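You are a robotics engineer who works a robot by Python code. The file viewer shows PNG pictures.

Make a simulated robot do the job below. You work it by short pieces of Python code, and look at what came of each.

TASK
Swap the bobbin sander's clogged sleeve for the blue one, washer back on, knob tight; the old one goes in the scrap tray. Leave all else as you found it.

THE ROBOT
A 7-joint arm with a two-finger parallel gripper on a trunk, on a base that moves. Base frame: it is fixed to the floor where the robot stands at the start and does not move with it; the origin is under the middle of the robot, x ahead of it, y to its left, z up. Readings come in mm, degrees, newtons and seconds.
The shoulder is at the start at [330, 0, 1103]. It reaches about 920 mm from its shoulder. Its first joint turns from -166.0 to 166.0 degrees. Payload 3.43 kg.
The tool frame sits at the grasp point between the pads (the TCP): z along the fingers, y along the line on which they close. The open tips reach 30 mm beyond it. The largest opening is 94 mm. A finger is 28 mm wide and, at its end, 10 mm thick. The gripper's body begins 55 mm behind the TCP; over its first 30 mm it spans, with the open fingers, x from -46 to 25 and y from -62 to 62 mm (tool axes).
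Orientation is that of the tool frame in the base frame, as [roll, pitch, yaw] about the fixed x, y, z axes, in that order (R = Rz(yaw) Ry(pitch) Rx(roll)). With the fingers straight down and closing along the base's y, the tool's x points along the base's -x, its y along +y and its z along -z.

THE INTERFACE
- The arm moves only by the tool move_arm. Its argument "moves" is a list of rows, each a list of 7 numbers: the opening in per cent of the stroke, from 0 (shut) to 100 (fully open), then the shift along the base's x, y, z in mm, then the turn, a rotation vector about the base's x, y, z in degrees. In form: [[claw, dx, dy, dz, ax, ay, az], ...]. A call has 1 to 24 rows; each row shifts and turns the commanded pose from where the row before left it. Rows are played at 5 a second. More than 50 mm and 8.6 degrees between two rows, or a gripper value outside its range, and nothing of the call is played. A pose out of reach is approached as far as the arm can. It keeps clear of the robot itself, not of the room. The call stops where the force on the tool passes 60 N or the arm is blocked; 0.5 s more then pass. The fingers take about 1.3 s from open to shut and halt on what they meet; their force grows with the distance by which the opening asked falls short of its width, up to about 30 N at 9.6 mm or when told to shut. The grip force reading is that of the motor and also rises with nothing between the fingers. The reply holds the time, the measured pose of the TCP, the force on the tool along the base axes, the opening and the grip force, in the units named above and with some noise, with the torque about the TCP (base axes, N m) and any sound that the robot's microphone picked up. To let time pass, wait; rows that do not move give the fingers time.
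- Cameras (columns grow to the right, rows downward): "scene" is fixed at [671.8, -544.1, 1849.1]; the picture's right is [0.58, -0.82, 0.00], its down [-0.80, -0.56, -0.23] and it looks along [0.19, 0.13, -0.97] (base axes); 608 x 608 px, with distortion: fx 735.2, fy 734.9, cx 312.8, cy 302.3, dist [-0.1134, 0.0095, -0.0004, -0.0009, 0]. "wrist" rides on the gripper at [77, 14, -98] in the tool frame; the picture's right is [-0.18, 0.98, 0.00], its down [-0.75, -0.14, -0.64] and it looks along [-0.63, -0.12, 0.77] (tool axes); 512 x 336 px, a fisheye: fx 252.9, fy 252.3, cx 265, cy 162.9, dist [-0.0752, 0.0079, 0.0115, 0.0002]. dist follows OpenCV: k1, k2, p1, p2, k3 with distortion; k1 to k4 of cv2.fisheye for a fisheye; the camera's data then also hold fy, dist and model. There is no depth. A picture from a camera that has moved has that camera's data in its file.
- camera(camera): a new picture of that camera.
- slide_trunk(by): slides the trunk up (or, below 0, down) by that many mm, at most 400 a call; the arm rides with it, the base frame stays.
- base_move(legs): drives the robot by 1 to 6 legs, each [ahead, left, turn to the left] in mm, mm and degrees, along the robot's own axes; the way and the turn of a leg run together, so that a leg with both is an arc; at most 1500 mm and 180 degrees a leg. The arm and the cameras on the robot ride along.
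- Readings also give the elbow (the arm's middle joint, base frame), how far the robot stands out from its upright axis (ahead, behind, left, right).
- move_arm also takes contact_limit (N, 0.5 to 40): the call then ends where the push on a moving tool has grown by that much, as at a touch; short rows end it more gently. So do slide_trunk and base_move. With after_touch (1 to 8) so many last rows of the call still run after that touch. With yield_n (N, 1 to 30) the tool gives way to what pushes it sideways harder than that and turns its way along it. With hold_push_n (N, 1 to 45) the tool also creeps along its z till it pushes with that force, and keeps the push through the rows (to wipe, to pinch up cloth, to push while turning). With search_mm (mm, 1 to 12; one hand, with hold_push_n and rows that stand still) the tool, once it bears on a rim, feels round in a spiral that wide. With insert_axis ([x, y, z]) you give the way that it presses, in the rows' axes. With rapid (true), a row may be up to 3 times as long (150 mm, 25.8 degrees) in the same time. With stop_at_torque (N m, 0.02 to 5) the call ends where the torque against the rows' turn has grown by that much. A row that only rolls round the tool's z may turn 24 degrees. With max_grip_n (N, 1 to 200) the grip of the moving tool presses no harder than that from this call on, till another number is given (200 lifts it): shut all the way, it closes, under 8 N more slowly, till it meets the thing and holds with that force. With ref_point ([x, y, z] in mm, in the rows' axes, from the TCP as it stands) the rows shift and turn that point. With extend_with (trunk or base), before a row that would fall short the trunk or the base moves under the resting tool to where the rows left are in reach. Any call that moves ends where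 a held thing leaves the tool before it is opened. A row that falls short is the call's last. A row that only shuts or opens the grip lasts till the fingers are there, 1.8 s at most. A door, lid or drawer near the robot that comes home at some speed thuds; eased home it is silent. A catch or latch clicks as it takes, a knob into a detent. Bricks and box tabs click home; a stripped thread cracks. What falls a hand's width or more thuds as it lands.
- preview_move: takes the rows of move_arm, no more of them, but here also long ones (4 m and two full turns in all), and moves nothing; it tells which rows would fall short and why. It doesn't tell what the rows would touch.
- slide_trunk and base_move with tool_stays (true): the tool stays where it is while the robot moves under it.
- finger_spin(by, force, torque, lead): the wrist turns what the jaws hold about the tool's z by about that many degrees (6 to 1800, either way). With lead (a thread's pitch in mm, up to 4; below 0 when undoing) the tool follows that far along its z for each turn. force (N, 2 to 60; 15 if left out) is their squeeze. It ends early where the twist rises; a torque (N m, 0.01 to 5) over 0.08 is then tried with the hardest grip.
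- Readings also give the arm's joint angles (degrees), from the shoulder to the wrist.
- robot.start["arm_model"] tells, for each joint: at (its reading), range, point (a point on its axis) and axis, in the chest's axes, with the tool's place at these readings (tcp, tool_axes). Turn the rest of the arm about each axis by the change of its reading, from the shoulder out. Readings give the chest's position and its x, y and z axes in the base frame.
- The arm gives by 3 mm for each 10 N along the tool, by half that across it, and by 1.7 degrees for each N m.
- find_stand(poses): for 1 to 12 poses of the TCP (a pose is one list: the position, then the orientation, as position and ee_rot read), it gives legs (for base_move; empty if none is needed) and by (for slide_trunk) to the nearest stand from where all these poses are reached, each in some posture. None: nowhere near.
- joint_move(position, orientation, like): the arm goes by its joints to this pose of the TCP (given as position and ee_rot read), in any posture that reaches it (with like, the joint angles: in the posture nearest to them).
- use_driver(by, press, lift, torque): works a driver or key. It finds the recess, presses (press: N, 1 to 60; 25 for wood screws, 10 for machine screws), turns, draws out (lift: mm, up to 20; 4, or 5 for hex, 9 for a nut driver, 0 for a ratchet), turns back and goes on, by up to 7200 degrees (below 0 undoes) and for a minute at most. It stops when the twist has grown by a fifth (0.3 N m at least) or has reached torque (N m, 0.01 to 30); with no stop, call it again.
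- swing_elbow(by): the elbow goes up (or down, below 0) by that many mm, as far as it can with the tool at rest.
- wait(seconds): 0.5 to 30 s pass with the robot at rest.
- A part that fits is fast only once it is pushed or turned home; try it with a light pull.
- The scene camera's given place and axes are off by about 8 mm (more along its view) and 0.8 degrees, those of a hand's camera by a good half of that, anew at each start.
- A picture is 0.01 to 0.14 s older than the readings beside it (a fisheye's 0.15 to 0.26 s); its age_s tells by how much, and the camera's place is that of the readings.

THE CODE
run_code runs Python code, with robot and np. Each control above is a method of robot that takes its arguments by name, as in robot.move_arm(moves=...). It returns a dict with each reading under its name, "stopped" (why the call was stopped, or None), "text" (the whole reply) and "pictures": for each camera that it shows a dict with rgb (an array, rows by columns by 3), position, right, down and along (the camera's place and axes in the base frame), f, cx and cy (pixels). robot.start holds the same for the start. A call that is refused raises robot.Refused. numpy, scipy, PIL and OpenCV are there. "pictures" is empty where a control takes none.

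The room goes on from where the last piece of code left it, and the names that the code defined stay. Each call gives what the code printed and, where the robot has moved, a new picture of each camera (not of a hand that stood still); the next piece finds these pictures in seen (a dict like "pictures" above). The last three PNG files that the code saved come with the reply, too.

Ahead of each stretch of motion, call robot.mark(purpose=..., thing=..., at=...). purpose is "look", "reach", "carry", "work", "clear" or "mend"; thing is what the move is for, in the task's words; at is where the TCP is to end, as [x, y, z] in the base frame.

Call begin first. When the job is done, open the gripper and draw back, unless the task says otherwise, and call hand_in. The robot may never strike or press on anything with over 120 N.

Request:
begin()

```text
The code runs in /workdir/runs/start0.
t: 0.0
position: [382.4, -389.4, 1113.8]
ee_rot: [-180.0, -0.1, -180.0]
contact_force: [-0.2, 0.4, -0.9]
torque: [0.02, 0.0, -0.02]
width: 93.9
finger_force: 0.0
joint angles: [31.8, 97.9, 62.0, 102.2, -104.9, -115.2, -139.3]
elbow: [623.2, -223.0, 1171.2]
trunk travel left (down, up): [-298.0, 312.0]
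robot x, y, heading: [2.3, 2.1, 0.2]
stands out: [700.0, 450.0, 290.0, 495.0]
chest position: [330.3, 0.5, 1102.0]
chest axes: [[1.0, 0.0, -0.0002], [0.0, 1.0, 0.0001], [0.0002, -0.0001, 1.0]]
at 0 s; pictures: scene, wrist
```

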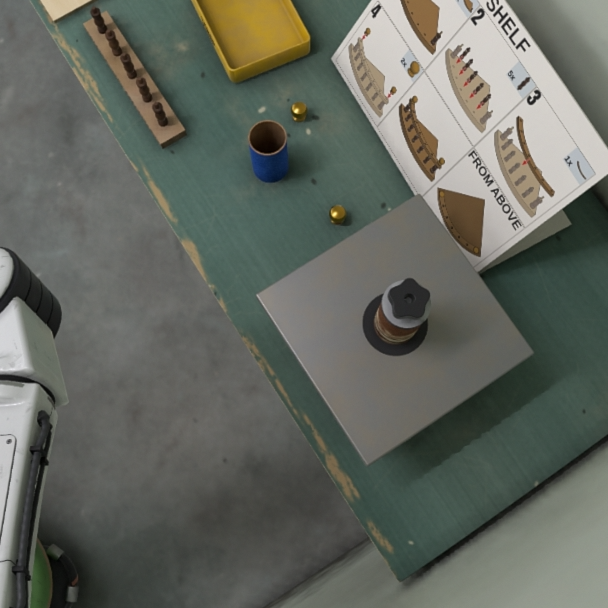

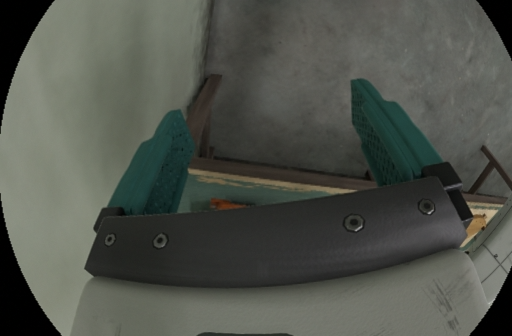

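```python
import cv2, os
from PIL import Image
print(robot.start.keys())
for k,v in robot.start.items():
    if k!='pictures': print(k, v)
for c,p in robot.start['pictures'].items():
    print(c,{k:v for k,v in p.items() if k!='rgb'})
S=robot.start['pictures']['scene']
im=Image.fromarray(S['rgb'])
im.resize((1216,1216),Image.LANCZOS).save('a.png')
im.crop((330,250,470,390)).resize((1120,1120),Image.BICUBIC).save('b.png')
im.crop((180,0,380,240)).resize((1000,1200),Image.BICUBIC).save('c.png')
```

```text
dict_keys(['stopped', 'text', 't', 'position', 'ee_rot', 'contact_force', 'torque', 'width', 'finger_force', 'joint angles', 'elbow', 'trunk travel left (down, up)', 'robot x, y, heading', 'stands out', 'chest position', 'chest axes', 'pictures', 'arm_model'])
stopped None
text t: 0.0
position: [382.4, -389.4, 1113.8]
ee_rot: [-180.0, -0.1, -180.0]
contact_force: [-0.2, 0.4, -0.9]
torque: [0.02, 0.0, -0.02]
width: 93.9
finger_force: 0.0
joint angles: [31.8, 97.9, 62.0, 102.2, -104.9, -115.2, -139.3]
elbow: [623.2, -223.0, 1171.2]
trunk travel left (down, up): [-298.0, 312.0]
robot x, y, heading: [2.3, 2.1, 0.2]
stands out: [700.0, 450.0, 290.0, 495.0]
chest position: [330.3, 0.5, 1102.0]
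chest axes: [[1.0, 0.0, -0.0002], [0.0, 1.0, 0.0001], [0.0002, -0.0001, 1.0]]
t 0.0
position [382.4, -389.4, 1113.8]
ee_rot [-180.0, -0.1, -180.0]
contact_force [-0.2, 0.4, -0.9]
torque [0.02, 0.0, -0.02]
width 93.9
finger_force 0.0
joint angles [31.8, 97.9, 62.0, 102.2, -104.9, -115.2, -139.3]
elbow [623.2, -223.0, 1171.2]
trunk travel left (down, up) [-298.0, 312.0]
robot x, y, heading [2.3, 2.1, 0.2]
stands out [700.0, 450.0, 290.0, 495.0]
chest position [330.3, 0.5, 1102.0]
chest axes [[1.0, 0.0, -0.0002], [0.0, 1.0, 0.0001], [0.0002, -0.0001, 1.0]]
arm_model {'at': [31.79, 97.87, 62.02, 102.23, -104.88, -115.16, -139.33], 'range': [[-164.0, 164.0], [-66.0, 124.0], [-147.0, 147.0], [2.0, 147.0], [-164.0, 164.0], [-115.0, 115.0], [-172.0, 172.0]], 'point': [[-0.2, 0.1, 100.3], [-0.2, 0.1, 0.3], [93.5, -58.0, 15.5], [292.7, -220.4, 68.6], [247.2, -307.3, 122.1], [51.5, -390.3, 217.2], [51.5, -390.3, 147.2]], 'axis': [[0.0002, -0.0001, -1.0], [-0.5268, -0.85, 0.0], [0.842, -0.5218, 0.1371], [-0.1442, -0.4626, -0.8748], [-0.6864, -0.59, 0.4251], [-0.6518, 0.7584, -0.0001], [0.0001, 0.0, -1.0]], 'slides': [False, False, False, False, False, False, False], 'tcp': [51.5, -390.3, 12.2], 'tool_axes': [[-1.0, -0.0001, -0.0001], [-0.0001, 1.0, 0.0], [0.0001, 0.0, -1.0]]}
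scene {'position': array([ 671.8, -544.1, 1849.1]), 'right': array([ 0.5759, -0.8176,  0.    ]), 'down': array([-0.7953, -0.5602, -0.2318]), 'along': array([ 0.1895,  0.1335, -0.9728]), 'f': 735.2, 'cx': 312.8, 'cy': 302.3, 'fy': 734.9, 'dist': array([-0.1134,  0.0095, -0.0004, -0.0009,  0.    ]), 'model': 'radial', 'age_s': 0.05}
wrist {'position': array([ 306.3, -375. , 1211.3]), 'right': array([ 1.829e-01,  9.831e-01, -5.000e-04]), 'down': array([ 0.7538, -0.14  ,  0.6419]), 'along': array([ 0.6311, -0.1178, -0.7667]), 'f': 252.9, 'cx': 265.0, 'cy': 162.9, 'fy': 252.3, 'dist': array([-0.0752,  0.0079,  0.0115,  0.0002]), 'model': 'fisheye', 'age_s': 0.163}
at 0 s; pictures: a.png, b.png, c.png
```

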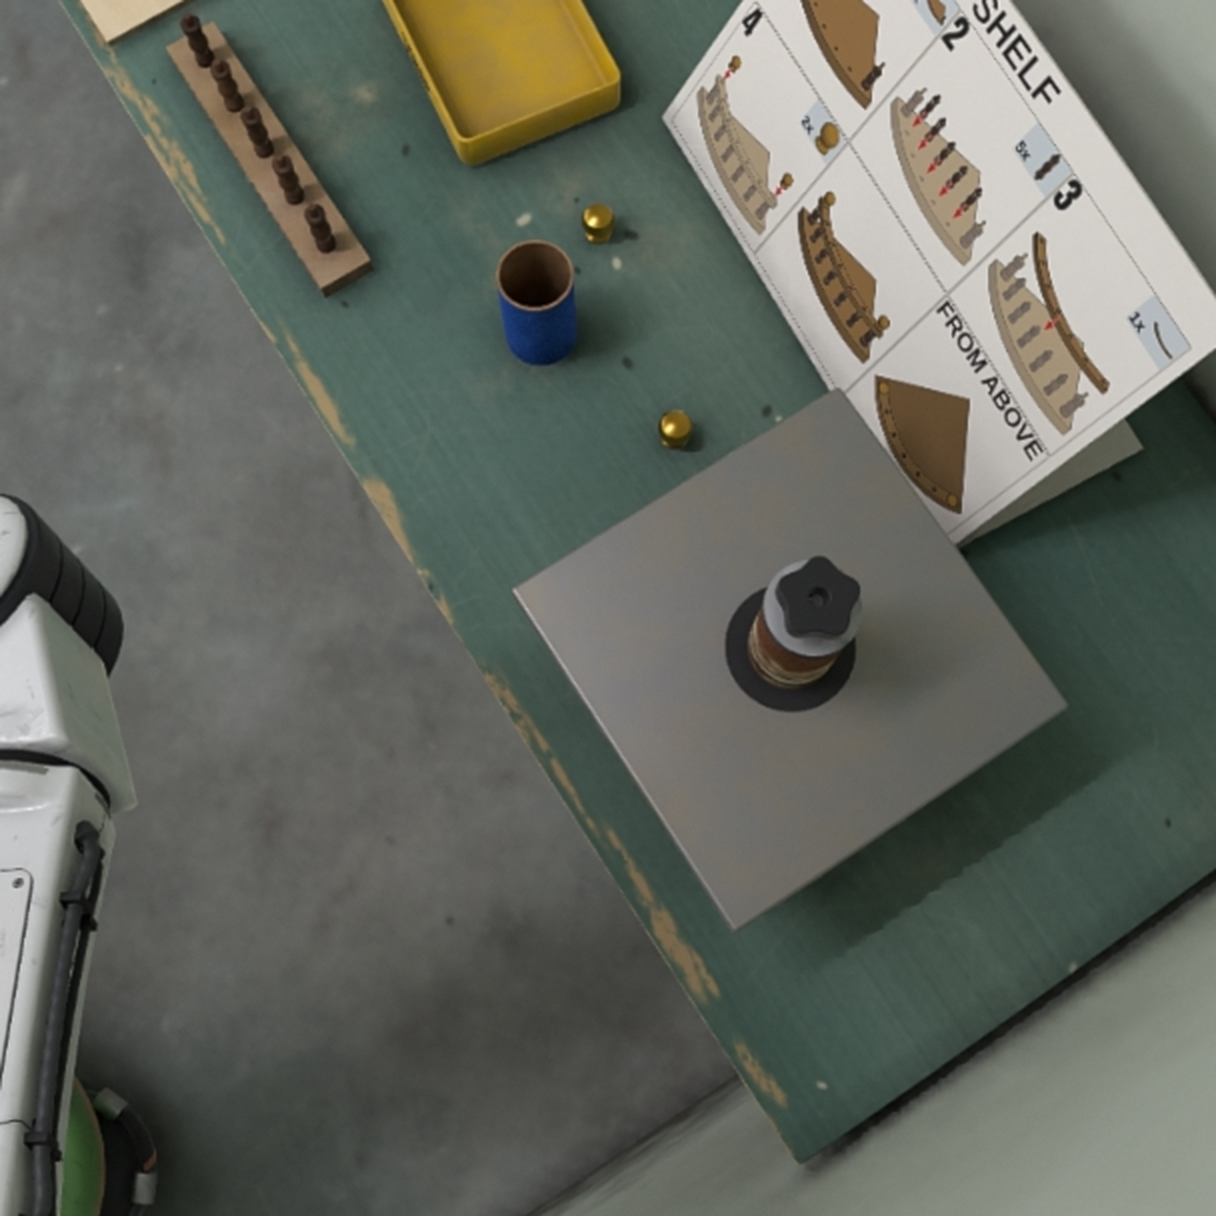

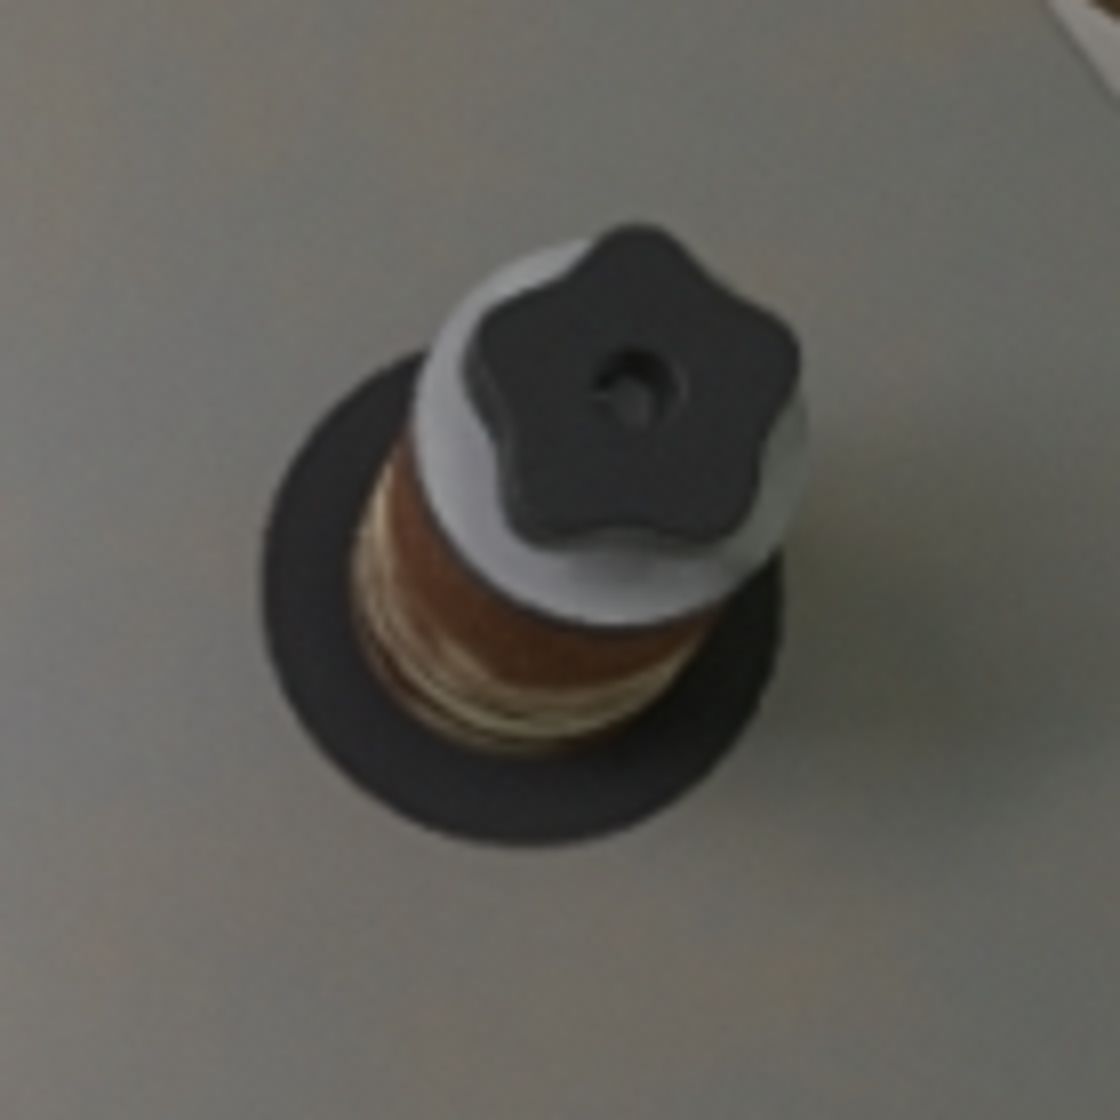

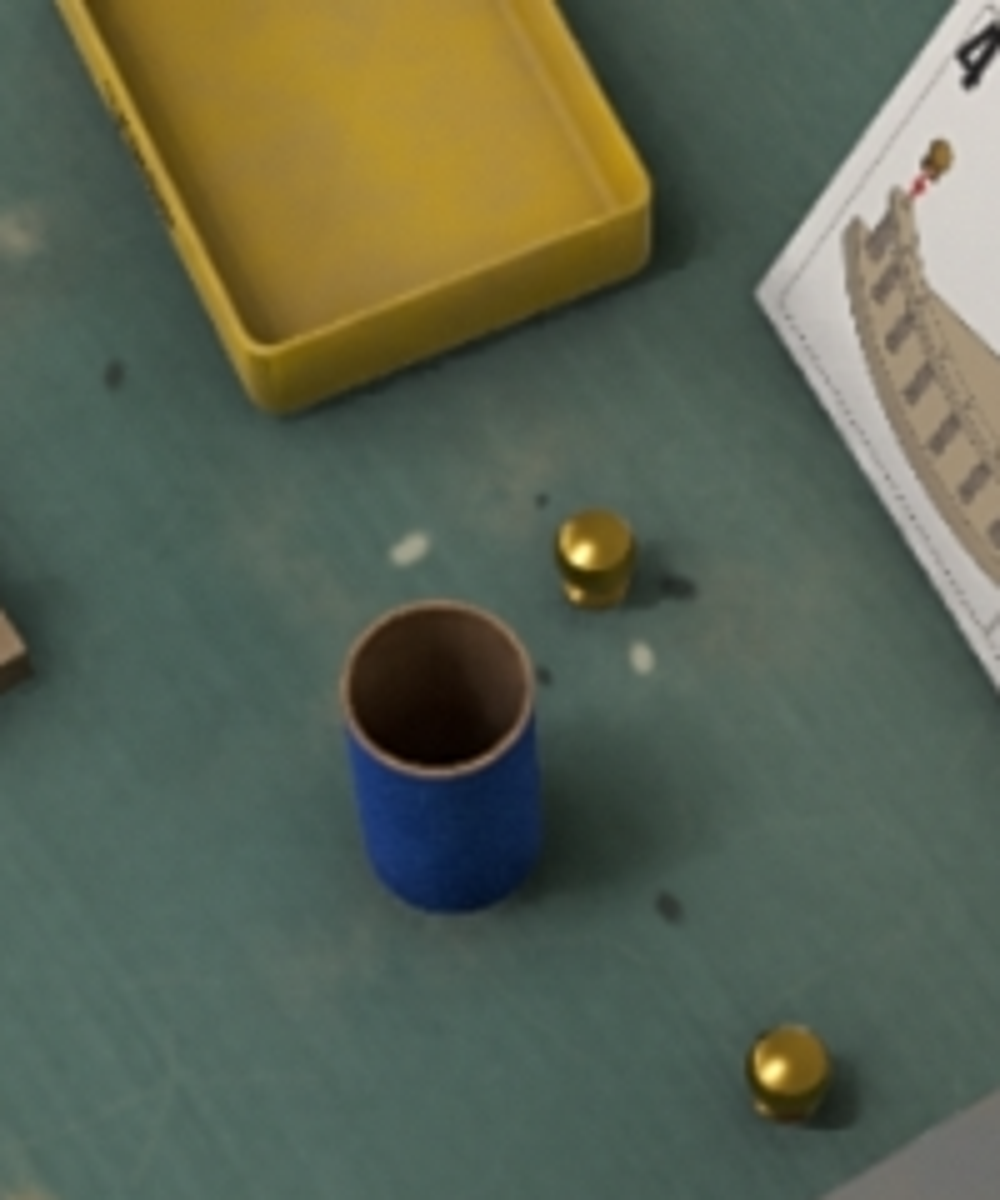

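```python
from scipy.spatial.transform import Rotation as Rot
def K(p): return np.array([[p['f'],0,p['cx']],[0,p['fy'],p['cy']],[0,0,1.]])
def CR(p): return np.array([p['right'],p['down'],p['along']],float).T
def ray(p,u,v):
    pt=np.array([[[u,v]]],float)
    if p['model']=='fisheye': n=cv2.fisheye.undistortPoints(pt,K(p),np.array(p['dist'],float))[0,0]
    else: n=cv2.undistortPointsIter(pt,K(p),np.array(p['dist'],float),None,None,(3,100,1e-9))[0,0]
    d=CR(p)@np.array([n[0],n[1],1]); return d/np.linalg.norm(d)
def onz(p,u,v,z):
    d=ray(p,u,v); o=np.array(p['position'],float); return o+d*(z-o[2])/d[2]
def proj(p,P):
    P=np.atleast_2d(np.array(P,float)); c=(P-np.array(p['position']))@CR(p)
    if p['model']=='fisheye':
        r=np.hypot(c[:,0],c[:,1]); th=np.arctan2(r,c[:,2]); k=p['dist']
        td=th*(1+k[0]*th**2+k[1]*th**4+k[2]*th**6+k[3]*th**8)
        return np.c_[p['cx']+p['f']*td*c[:,0]/r,p['cy']+p['fy']*td*c[:,1]/r]
    return cv2.projectPoints(c,np.zeros(3),np.zeros(3),K(p),np.array(p['dist'],float))[0][:,0]
def tri(obs):
    A=np.zeros((3,3));b=np.zeros(3)
    for p,u,v in obs:
        d=ray(p,u,v);M=np.eye(3)-np.outer(d,d);A+=M;b+=M@np.array(p['position'])
    X=np.linalg.solve(A,b)
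    return X,[np.round(proj(p,X)[0]-[u,v],1) for p,u,v in obs]
def crop(p,box,s,name,pts=None):
    im=Image.fromarray(p['rgb']).crop(box); im=im.resize((im.width*s,im.height*s),Image.BICUBIC)
    a=np.array(im)
    if pts is not None:
        for q in pts:
            cv2.circle(a,(int(round((q[0]-box[0]+.5)*s-.5)),int(round((q[1]-box[1]+.5)*s-.5))),1,(255,0,0),-1)
    Image.fromarray(a).save(name)
np.set_printoptions(precision=2,suppress=True)
W0=robot.start['pictures']['wrist']
crop(W0,(0,0,512,336),3,'a.png')
for z in (750,800,850,900,950,1000):
    print(z,'edge',onz(S,400,581,z),onz(S,30,0,z),'wrist',onz(W0,200,171,z),onz(W0,340,191,z))
    print('   blue',onz(S,270,166,z),'sander',onz(S,395,324,z))
    print('   table',[onz(S,*q,z)[:2] for q in [(257,295),(419,194),(533,353),(367,464)]])
```

```text
750 edge [ 621.88 -732.42  750.  ] [1048.11  334.76  750.  ] wrist [ 682.36 -611.59  750.  ] [ 822.92 -261.65  750.  ]
   blue [1031.15 -206.47  750.  ] sander [ 930.38 -515.67  750.  ]
   table [array([ 845.84, -316.3 ]), array([1129.61, -429.64]), array([1014.66, -714.6 ]), array([ 732.02, -599.14])]
800 edge [ 624.15 -723.85  800.  ] [1031.    294.78  800.  ] wrist [ 641.6  -585.94  800.  ] [ 766.92 -273.93  800.  ]
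   blue [1014.81 -221.83  800.  ] sander [ 918.62 -516.96  800.  ]
   table [array([ 837.92, -326.66]), array([1108.79, -434.85]), array([ 999.06, -706.84]), array([ 729.28, -596.63])]
850 edge [ 626.42 -715.29  850.  ] [1013.88  254.8   850.  ] wrist [ 600.84 -560.3   850.  ] [ 710.92 -286.22  850.  ]
   blue [ 998.46 -237.19  850.  ] sander [ 906.85 -518.25  850.  ]
   table [array([ 830.  , -337.02]), array([1087.96, -440.05]), array([ 983.46, -699.08]), array([ 726.54, -594.13])]
900 edge [ 628.69 -706.72  900.  ] [996.76 214.82 900.  ] wrist [ 560.08 -534.66  900.  ] [ 654.93 -298.51  900.  ]
   blue [ 982.11 -252.55  900.  ] sander [ 895.09 -519.55  900.  ]
   table [array([ 822.08, -347.39]), array([1067.13, -445.26]), array([ 967.86, -691.33]), array([ 723.8 , -591.63])]
950 edge [ 630.96 -698.15  950.  ] [979.64 174.84 950.  ] wrist [ 519.32 -509.01  950.  ] [ 598.93 -310.79  950.  ]
   blue [ 965.76 -267.91  950.  ] sander [ 883.33 -520.84  950.  ]
   table [array([ 814.17, -357.75]), array([1046.31, -450.47]), array([ 952.27, -683.57]), array([ 721.06, -589.12])]
1000 edge [ 633.23 -689.59 1000.  ] [ 962.52  134.86 1000.  ] wrist [ 478.56 -483.37 1000.  ] [ 542.94 -323.08 1000.  ]
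   blue [ 949.42 -283.26 1000.  ] sander [ 871.56 -522.13 1000.  ]
   table [array([ 806.25, -368.11]), array([1025.48, -455.68]), array([ 936.67, -675.81]), array([ 718.32, -586.62])]
at 0 s; pictures: a.png
```

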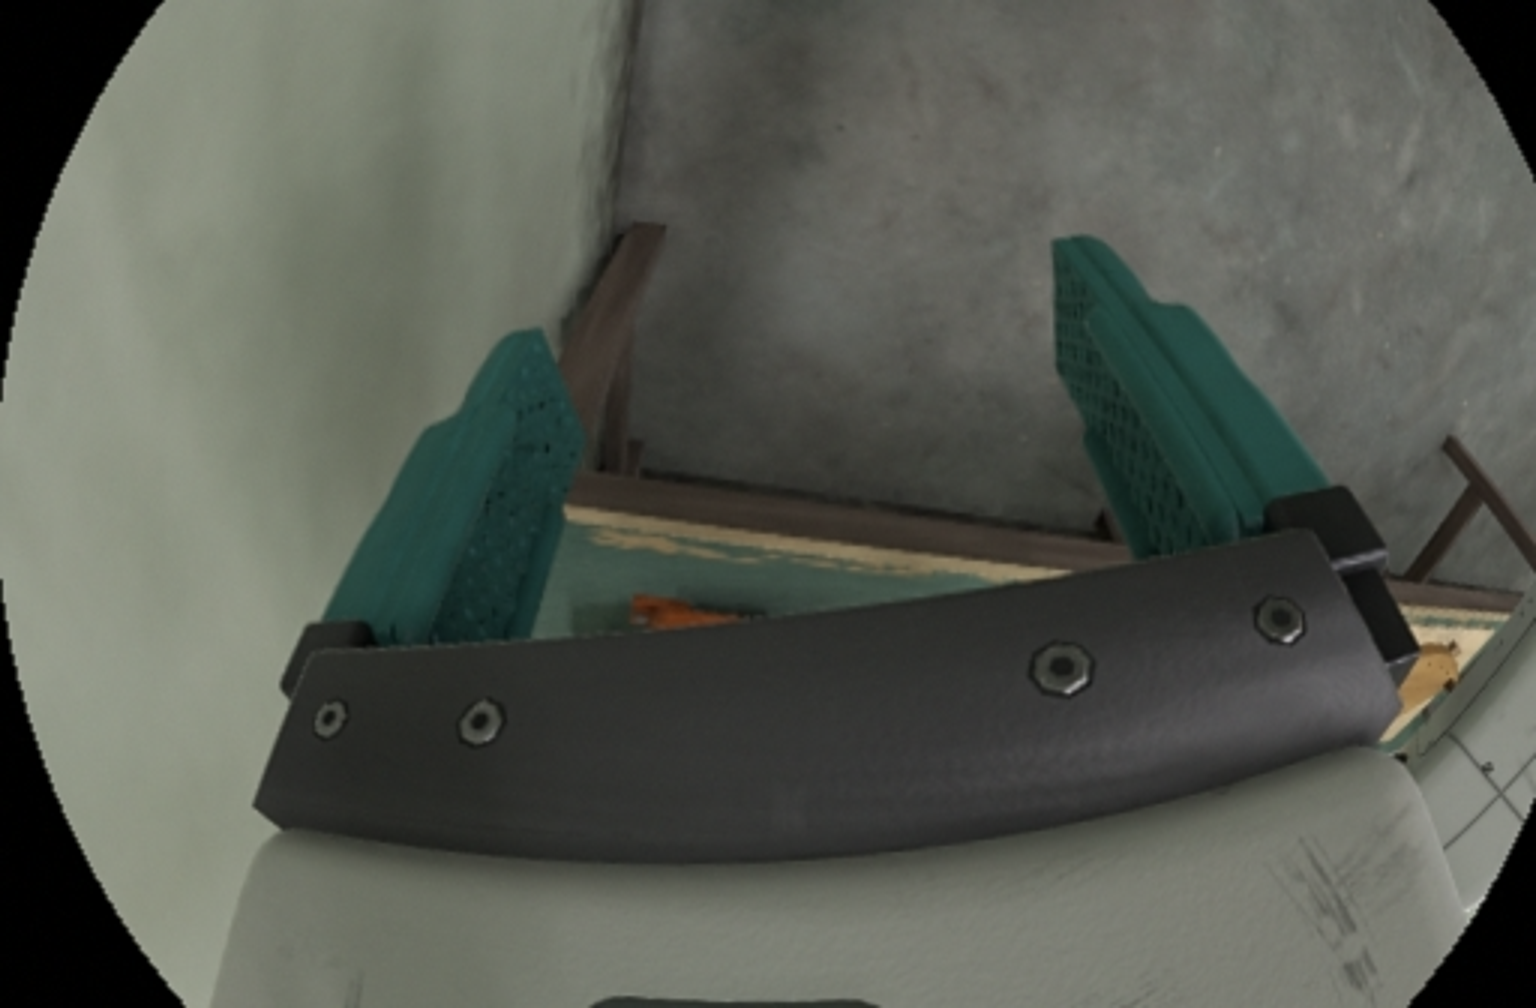

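```python
zb=762
print('wall floor', onz(S,280,607,0),onz(S,367,541,0), onz(W0,213,2,0), onz(W0,207,70,0))
print('bench end', onz(S,400,581,zb),onz(S,607,435,zb))
print('wheel', onz(S,78,590,100),onz(S,50,590,200))
b=onz(S,270.5,166.5,zb); print('blue bottom',b, np.linalg.norm(onz(S,252.5,166.5,zb)-onz(S,288.3,166.5,zb)))
for z in (830,850,870): print(z,onz(S,267.3,137.2,z),np.linalg.norm(onz(S,248,137.2,z)-onz(S,286.6,137.2,z)))
for z in (860,880,900,920,940): print(z,onz(S,395,323.5,z),np.linalg.norm(onz(S,395,323.5,z)-onz(S,373.5,323.5,z))*2)
for z in (980,1000,1020,1040): print(z,'knob',onz(S,409.3,298,z),np.linalg.norm(onz(S,409.3,298,z)-onz(S,409.3,277.3,z))*2,'washer',onz(S,406,303,z),np.linalg.norm(onz(S,381.3,303,z)-onz(S,430.7,303,z)))
print('tray',[onz(S,*q,zb+35) for q in [(232,70),(310,40),(192,0),(291,0)]])
print('brass',onz(S,338,217,zb),onz(S,299,115,zb))
print('sheet',onz(S,332,60,zb),onz(S,478,273,zb),onz(S,571,224,zb))
for yaw in (180,158):
    print(robot.find_stand(poses=[[895,-520,1150,180,0,yaw],[895,-520,950,180,0,yaw],[1028,-210,830,180,0,yaw],[1140,-50,850,180,0,yaw]]))
```

```text
wall floor [ 372.51 -659.04    0.  ] [ 620.29 -741.65    0.  ] [ 295.69 -620.      0.  ] [ 642.92 -737.95    0.  ]
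bench end [ 622.42 -730.37  762.  ] [ 969.85 -870.87  762.  ]
wheel [ 145.42 -254.89  100.  ] [ 138.08 -221.55  200.  ]
blue bottom [1026.99 -211.32  762.  ] 57.203189491345654
830 [1040.93 -199.82  830.  ] 58.527090840847535
850 [1033.69 -206.57  850.  ] 57.378487350692474
870 [1026.44 -213.33  870.  ] 56.22988386053752
860 [ 905.09 -518.12  860.  ] 59.294168877923596
880 [ 900.37 -518.65  880.  ] 58.09521692406815
900 [ 895.65 -519.17  900.  ] 56.896264970212485
920 [ 890.93 -519.7   920.  ] 55.697313016357036
940 [ 886.22 -520.22  940.  ] 54.498361062501594
980 knob [ 913.29 -517.96  980.  ] 52.382140444617065 washer [ 905.73 -518.12  980.  ] 60.40024002978802
1000 knob [ 907.73 -518.56 1000.  ] 51.17670630712717 washer [ 900.35 -518.71 1000.  ] 59.0102908863111
1020 knob [ 902.17 -519.16 1020.  ] 49.971272169637466 washer [ 894.96 -519.31 1020.  ] 57.62034174283422
1040 knob [ 896.62 -519.77 1040.  ] 48.76583803214757 washer [ 889.58 -519.91 1040.  ] 56.23039259935733
tray [array([1116.69,  -71.47,  797.  ]), array([1234.39, -142.37,  797.  ]), array([1185.46,   64.54,  797.  ]), array([1279.48,  -71.83,  797.  ])]
brass [1018.6  -348.09  762.  ] [1127.44 -195.69  762.  ]
sheet [1242.71 -181.36  762.  ] [1068.56 -576.77  762.  ] [1223.81 -656.31  762.  ]
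{'stopped': None, 'text': 'legs: [[300.0, -75.0, 0.0]]\nby: 0.0', 'legs': [[300.0, -75.0, 0.0]], 'by': 0.0, 'pictures': {}}
{'stopped': None, 'text': 'legs: [[300.0, -75.0, 0.0]]\nby: 0.0', 'legs': [[300.0, -75.0, 0.0]], 'by': 0.0, 'pictures': {}}
at 0 s; pictures: scene, wrist
```

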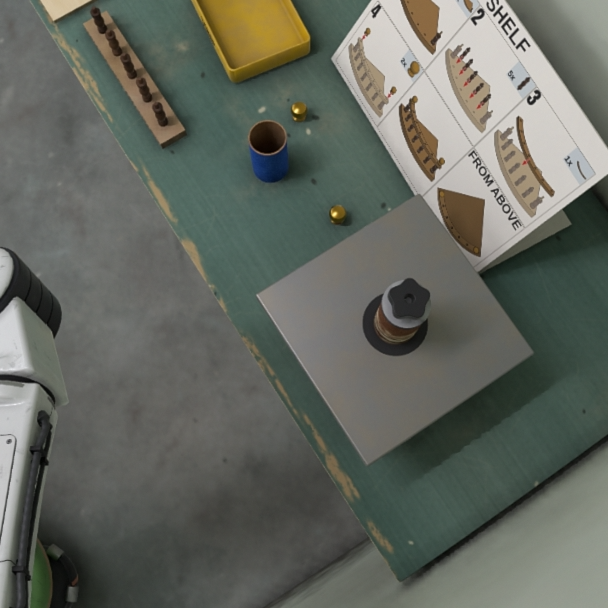

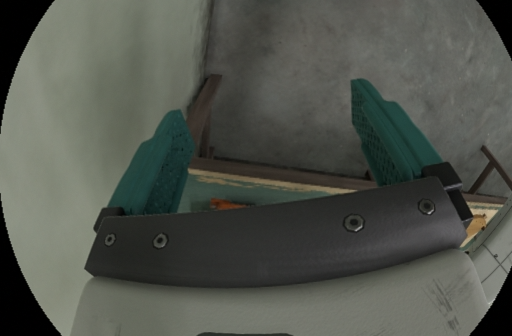

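```python
def show(r):
    print({k:r[k] for k in ('stopped','t','position','ee_rot','contact_force','torque','width','finger_force','joint angles') if k in r})
    extra=[l for l in r['text'].split('\n') if l.split(':')[0] not in ('t','position','ee_rot','contact_force','torque','width','finger_force','joint angles','elbow','trunk travel left (down, up)','robot x, y, heading','stands out','chest position','chest axes')]
    if extra: print('   ',extra)
robot.mark(purpose='reach',thing='sander knob',at=[692,-468,1254])
r=robot.slide_trunk(by=140); show(r)
r=robot.base_move(legs=[[310,-80,0]]); print(r['text'])
last=r
```

```text
{'stopped': None, 't': 2.3, 'position': [382.0, -389.5, 1253.2], 'ee_rot': [-180.0, -0.1, -180.0], 'contact_force': [-0.1, -0.1, -0.5], 'torque': [0.0, 0.01, 0.04], 'width': 93.9, 'finger_force': 0.1, 'joint angles': [31.7, 98.1, 61.9, 102.1, -105.1, -115.2, -139.3]}
t: 5.4
position: [686.6, -473.7, 1253.8]
ee_rot: [-180.0, 0.1, 179.6]
contact_force: [0.3, -0.7, -0.1]
torque: [0.03, -0.01, 0.02]
width: 93.9
finger_force: 0.0
joint angles: [31.8, 98.2, 62.0, 102.0, -105.1, -115.2, -139.2]
elbow: [927.6, -306.4, 1310.6]
trunk travel left (down, up): [-435.0, 175.0]
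robot x, y, heading: [305.6, -80.5, -0.3]
stands out: [699.0, 450.0, 324.0, 495.0]
chest position: [637.8, -82.7, 1239.2]
chest axes: [[1.0, -0.0062, -0.0002], [0.0062, 1.0, 0.0002], [0.0002, -0.0002, 1.0]]
at 5 s; pictures: scene, wrist
```

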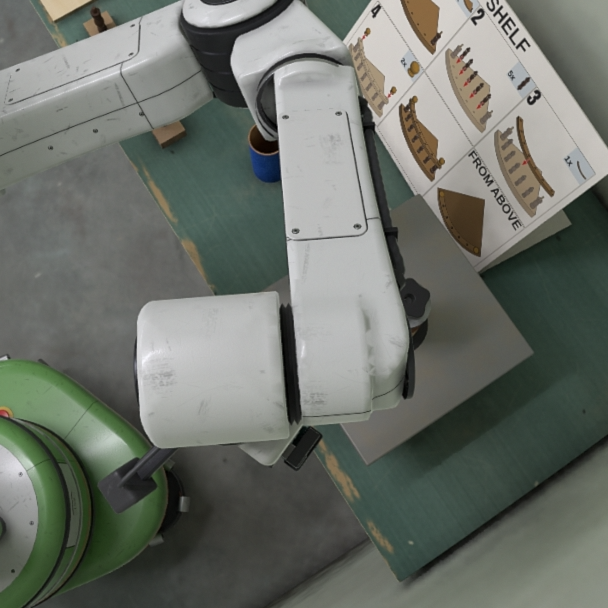

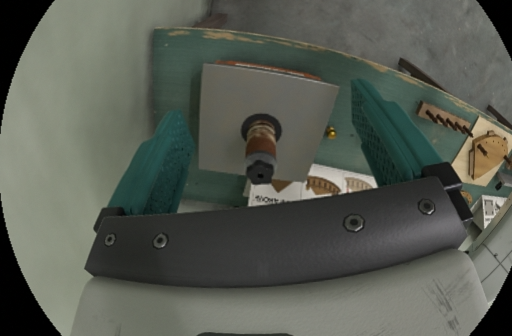

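```python
def snap(cam='wrist',n=4):
    ps=[robot.camera(camera=cam) for i in range(n)]
    qs=[p['pictures'][cam] for p in ps]
    q=dict(qs[-1]); q['rgb']=np.mean([x['rgb'].astype(float) for x in qs],0).round().astype(np.uint8)
    for k in ('position','right','down','along'): q[k]=np.mean([x[k] for x in qs],0)
    q['raw']=ps[-1]
    return q
W1=snap(); print({k:v for k,v in W1.items() if k not in('rgb','raw')}); print(W1['raw'].keys(), W1['raw']['text'])
crop(W1,(180,40,360,220),6,'a.png')
crop(W1,(340,40,512,240),6,'b.png')
```

```text
{'position': array([ 610. , -459.3, 1350.6]), 'right': array([ 0.19,  0.98, -0.  ]), 'down': array([ 0.75, -0.15,  0.64]), 'along': array([ 0.63, -0.12, -0.77]), 'f': 252.9, 'cx': 265.0, 'cy': 162.9, 'fy': 252.3, 'dist': array([-0.08,  0.01,  0.01,  0.  ]), 'model': 'fisheye', 'age_s': 0.179}
dict_keys(['stopped', 'text', 'taken', 'pictures']) taken
at 5 s; pictures: a.png, b.png
```

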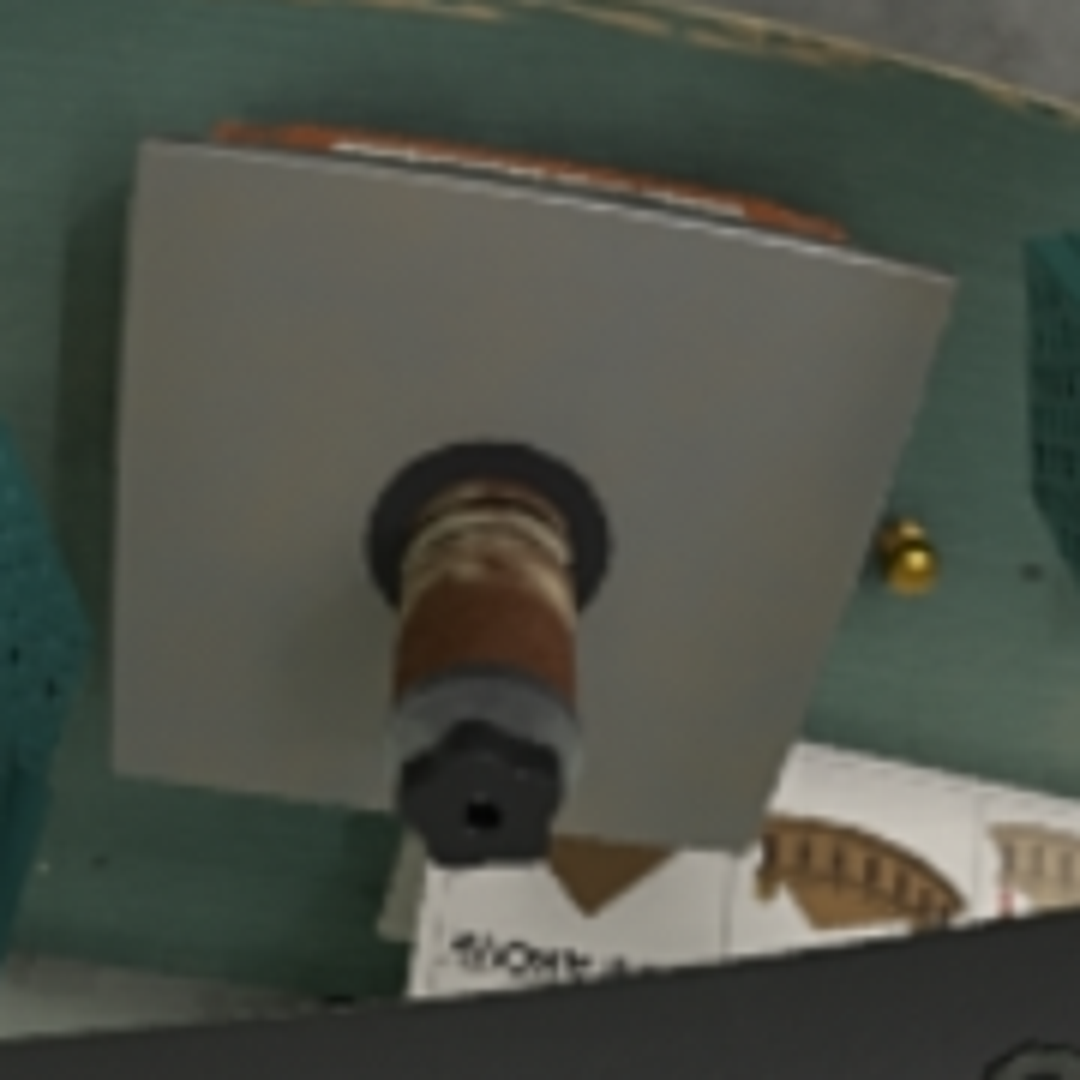

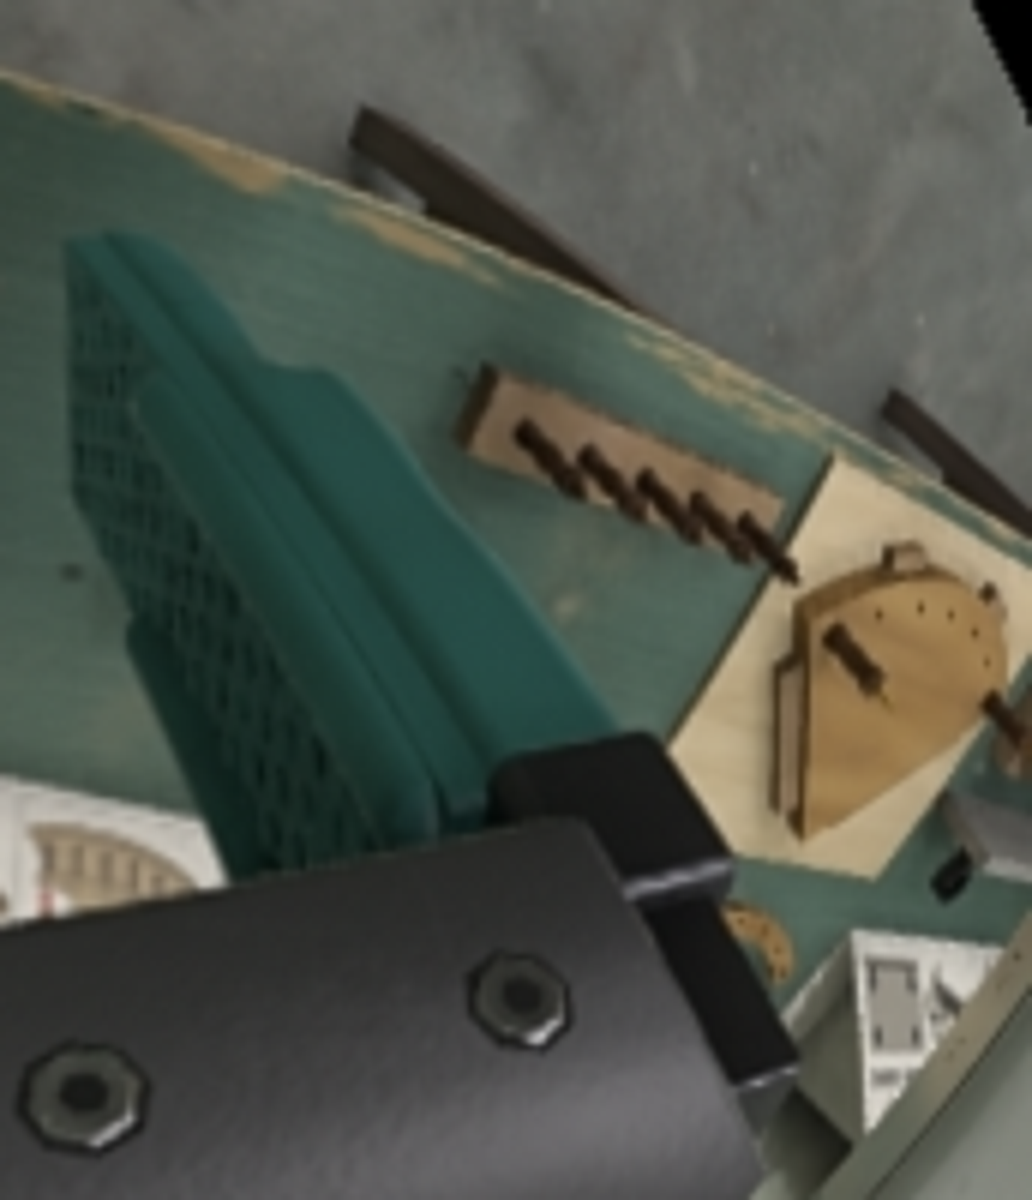

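```python
def c2(box,s,x,y): return (box[0]+(x+.5)/s-.5, box[1]+(y+.5)/s-.5)
b=(180,40)
pairs={'cFR':((366.8,464.5),c2(b,6,141,143)),'cFL':((256.5,295.3),c2(b,6,958,282)),'cBL':((419,193.7),c2(b,6,757,851)),'cBR':((533.8,352.8),c2(b,6,112,772)),
'knob':((409.3,298),c2(b,6,482,815)),'plate':((395,323.3),c2(b,6,488,545)),'brass':((337.5,213),c2(b,6,910,568)),'spot':((313.3,180.8),c2(b,6,1031,572))}
for k,(a,w) in pairs.items(): print(k,tri([(S,*a),(W1,*w)]))
crop(W1,(205,52,335,88),10,'a.png')
```

```text
cFR (array([ 719.35, -593.53,  910.87]), [array([0.1, 3.2]), array([1.6, 1.2])])
cFL (array([ 824.9 , -343.99,  878.3 ]), [array([0.9, 0.5]), array([ 0.7, -0.1])])
cBL (array([1073.7 , -442.99,  885.36]), [array([-0.3, -0.2]), array([-0.2, -0. ])])
cBR (array([ 967.67, -693.68,  899.42]), [array([0.5, 1.4]), array([0.7, 0.3])])
knob (array([ 897.46, -521.92, 1033.47]), [array([1.2, 1.8]), array([1.4, 0.3])])
plate (array([ 896.29, -521.52,  892.97]), [array([1.1, 1.9]), array([1.3, 0.3])])
brass (array([1022.56, -346.21,  765.01]), [array([1. , 0.7]), array([ 0.7, -0. ])])
spot (array([1054.96, -276.9 ,  736.81]), [array([0.8, 0.5]), array([ 0.5, -0.1])])
at 5 s; pictures: a.png
```

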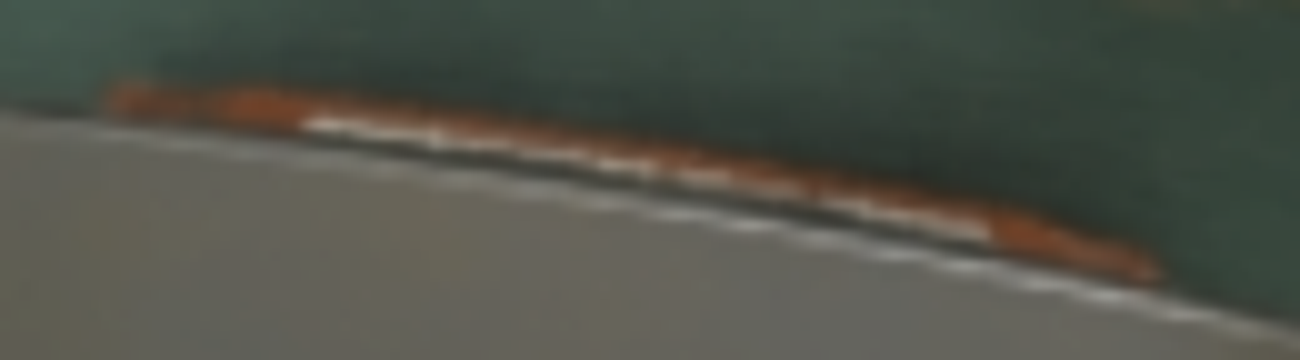

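```python
def Rm(e): return Rot.from_euler('xyz',e,degrees=True)
def prof(n):
    if n<4: return np.ones(n)/n
    w=np.ones(n); w[0]=w[-1]=.45
    if n>=8: w[0]=w[-1]=.3; w[1]=w[-2]=.7
    return w/w.sum()
def rows_to(pos,dyaw=0,claw=100,step=35,level=True,frm=None,claw0=None):
    p0=np.array(last['position'] if frm is None else frm,float); d=np.array(pos,float)-p0
    tilt=np.zeros(3)
    if level and frm is None:
        z=Rm(last['ee_rot']).as_matrix()[:,2]; tilt=np.degrees(np.cross(z,[0,0,-1]))
        if np.linalg.norm(tilt)<0.25: tilt*=0
    n=1
    while prof(n).max()*np.linalg.norm(d)>step or prof(n).max()*abs(dyaw)>8.3: n+=1
    rows=[];acc=0
    for w in prof(n):
        acc+=w
        t=Rot.from_euler('z',dyaw*acc,degrees=True).apply(tilt)*w
        c=claw if claw0 is None else claw0+(claw-claw0)*acc
        rows.append([float(np.clip(c,0,100)),*map(float,d*w),float(t[0]),float(t[1]),float(dyaw*w)])
    return rows
def mv(rows,**k):
    global last
    last=robot.move_arm(moves=rows,**k); show(last); return last
views={}
def look(name):
    q=snap(); q['tcp']=np.array(last['position']); q['rot']=np.array(last['ee_rot']); q['j']=last['joint angles']; views[name]=q; return q
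W1['tcp']=np.array(last['position']);W1['rot']=np.array(last['ee_rot']);views['W1']=W1
robot.mark(purpose='reach',thing='sander knob',at=[897,-521,1045])
mv(rows_to([870,-515,1170],dyaw=-72))
W2=look('W2'); crop(W2,(0,0,512,336),3,'a.png')
```

```text
{'stopped': None, 't': 8.1, 'position': [870.4, -513.5, 1169.6], 'ee_rot': [-179.7, 0.0, 107.9], 'contact_force': [-0.4, -0.3, -0.4], 'torque': [-0.01, -0.04, 0.02], 'width': 93.9, 'finger_force': 0.0, 'joint angles': [14.3, 98.9, 78.7, 88.7, -99.0, -101.2, -33.0]}
    ["joints allow a turn about the tool's z of: [200.0, -140.0]"]
at 8 s; pictures: scene, wrist, a.png
```

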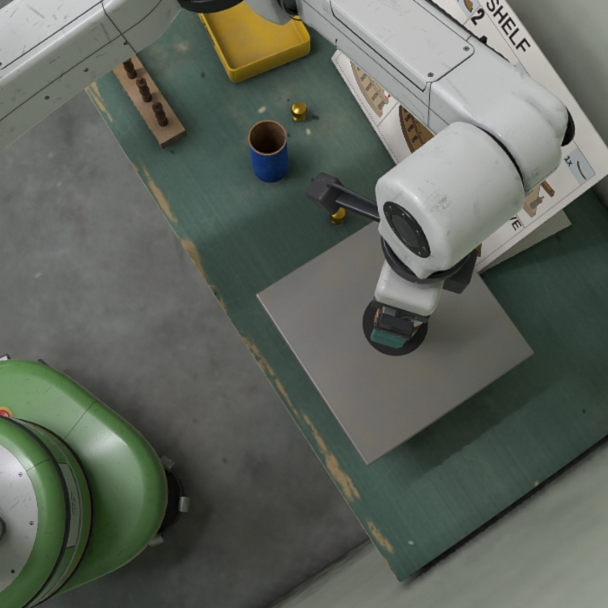

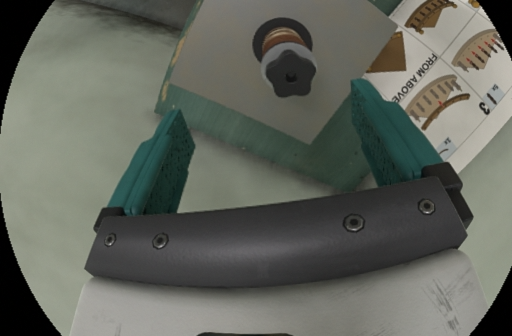

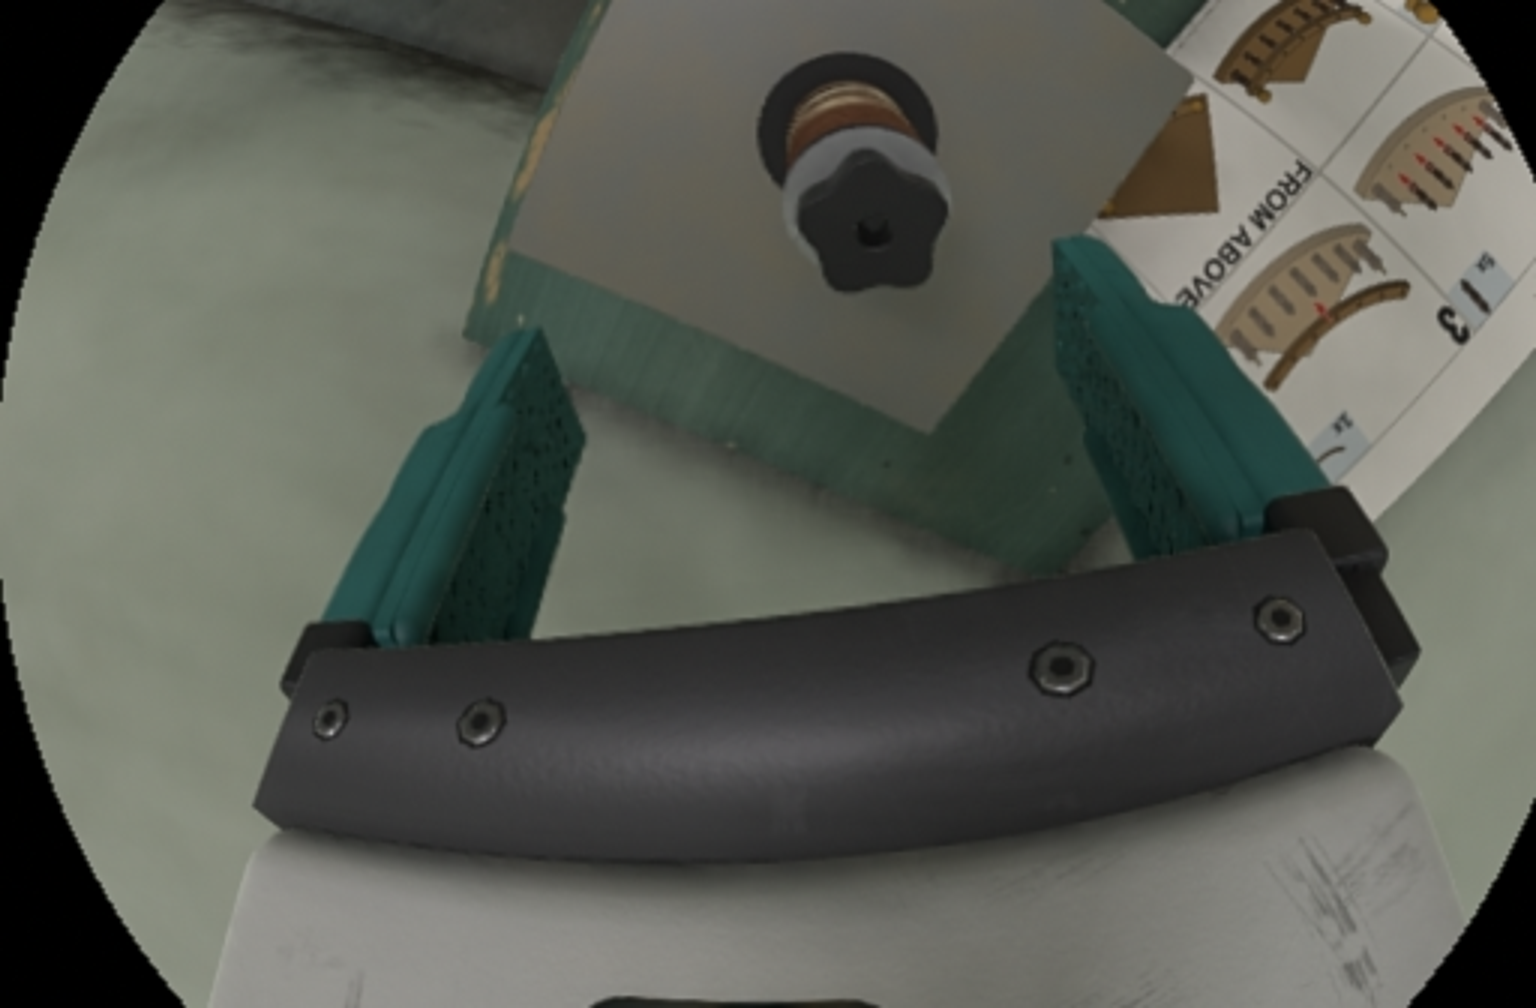

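```python
crop(W2,(240,10,330,110),10,'a.png')
print(tri([(W1,*pairs['knob'][1]),(W2,291,76.5)]),tri([(S,409.3,298),(W1,*pairs['knob'][1]),(W2,291,76.5)]))
mv(rows_to([895,-521,1120],dyaw=-72))
W3=look('W3'); crop(W3,(0,0,512,336),3,'b.png')
```

```text
(array([ 898.65, -521.86, 1029.07]), [array([ 1.6, -0.9]), array([0.2, 3.1])]) (array([ 898.51, -520.84, 1030.36]), [array([0.6, 1.2]), array([ 2.2, -0.6]), array([0.3, 2.6])])
{'stopped': None, 't': 10.7, 'position': [894.7, -523.1, 1120.4], 'ee_rot': [179.7, -0.2, 35.5], 'contact_force': [0.8, 0.0, 0.9], 'torque': [-0.04, 0.02, -0.03], 'width': 93.9, 'finger_force': 0.0, 'joint angles': [13.9, 93.5, 80.3, 87.1, -92.7, -99.6, 42.5]}
    ["joints allow a turn about the tool's z of: [130.0, -210.0]"]
at 11 s; pictures: scene, wrist, a.png, b.png
```

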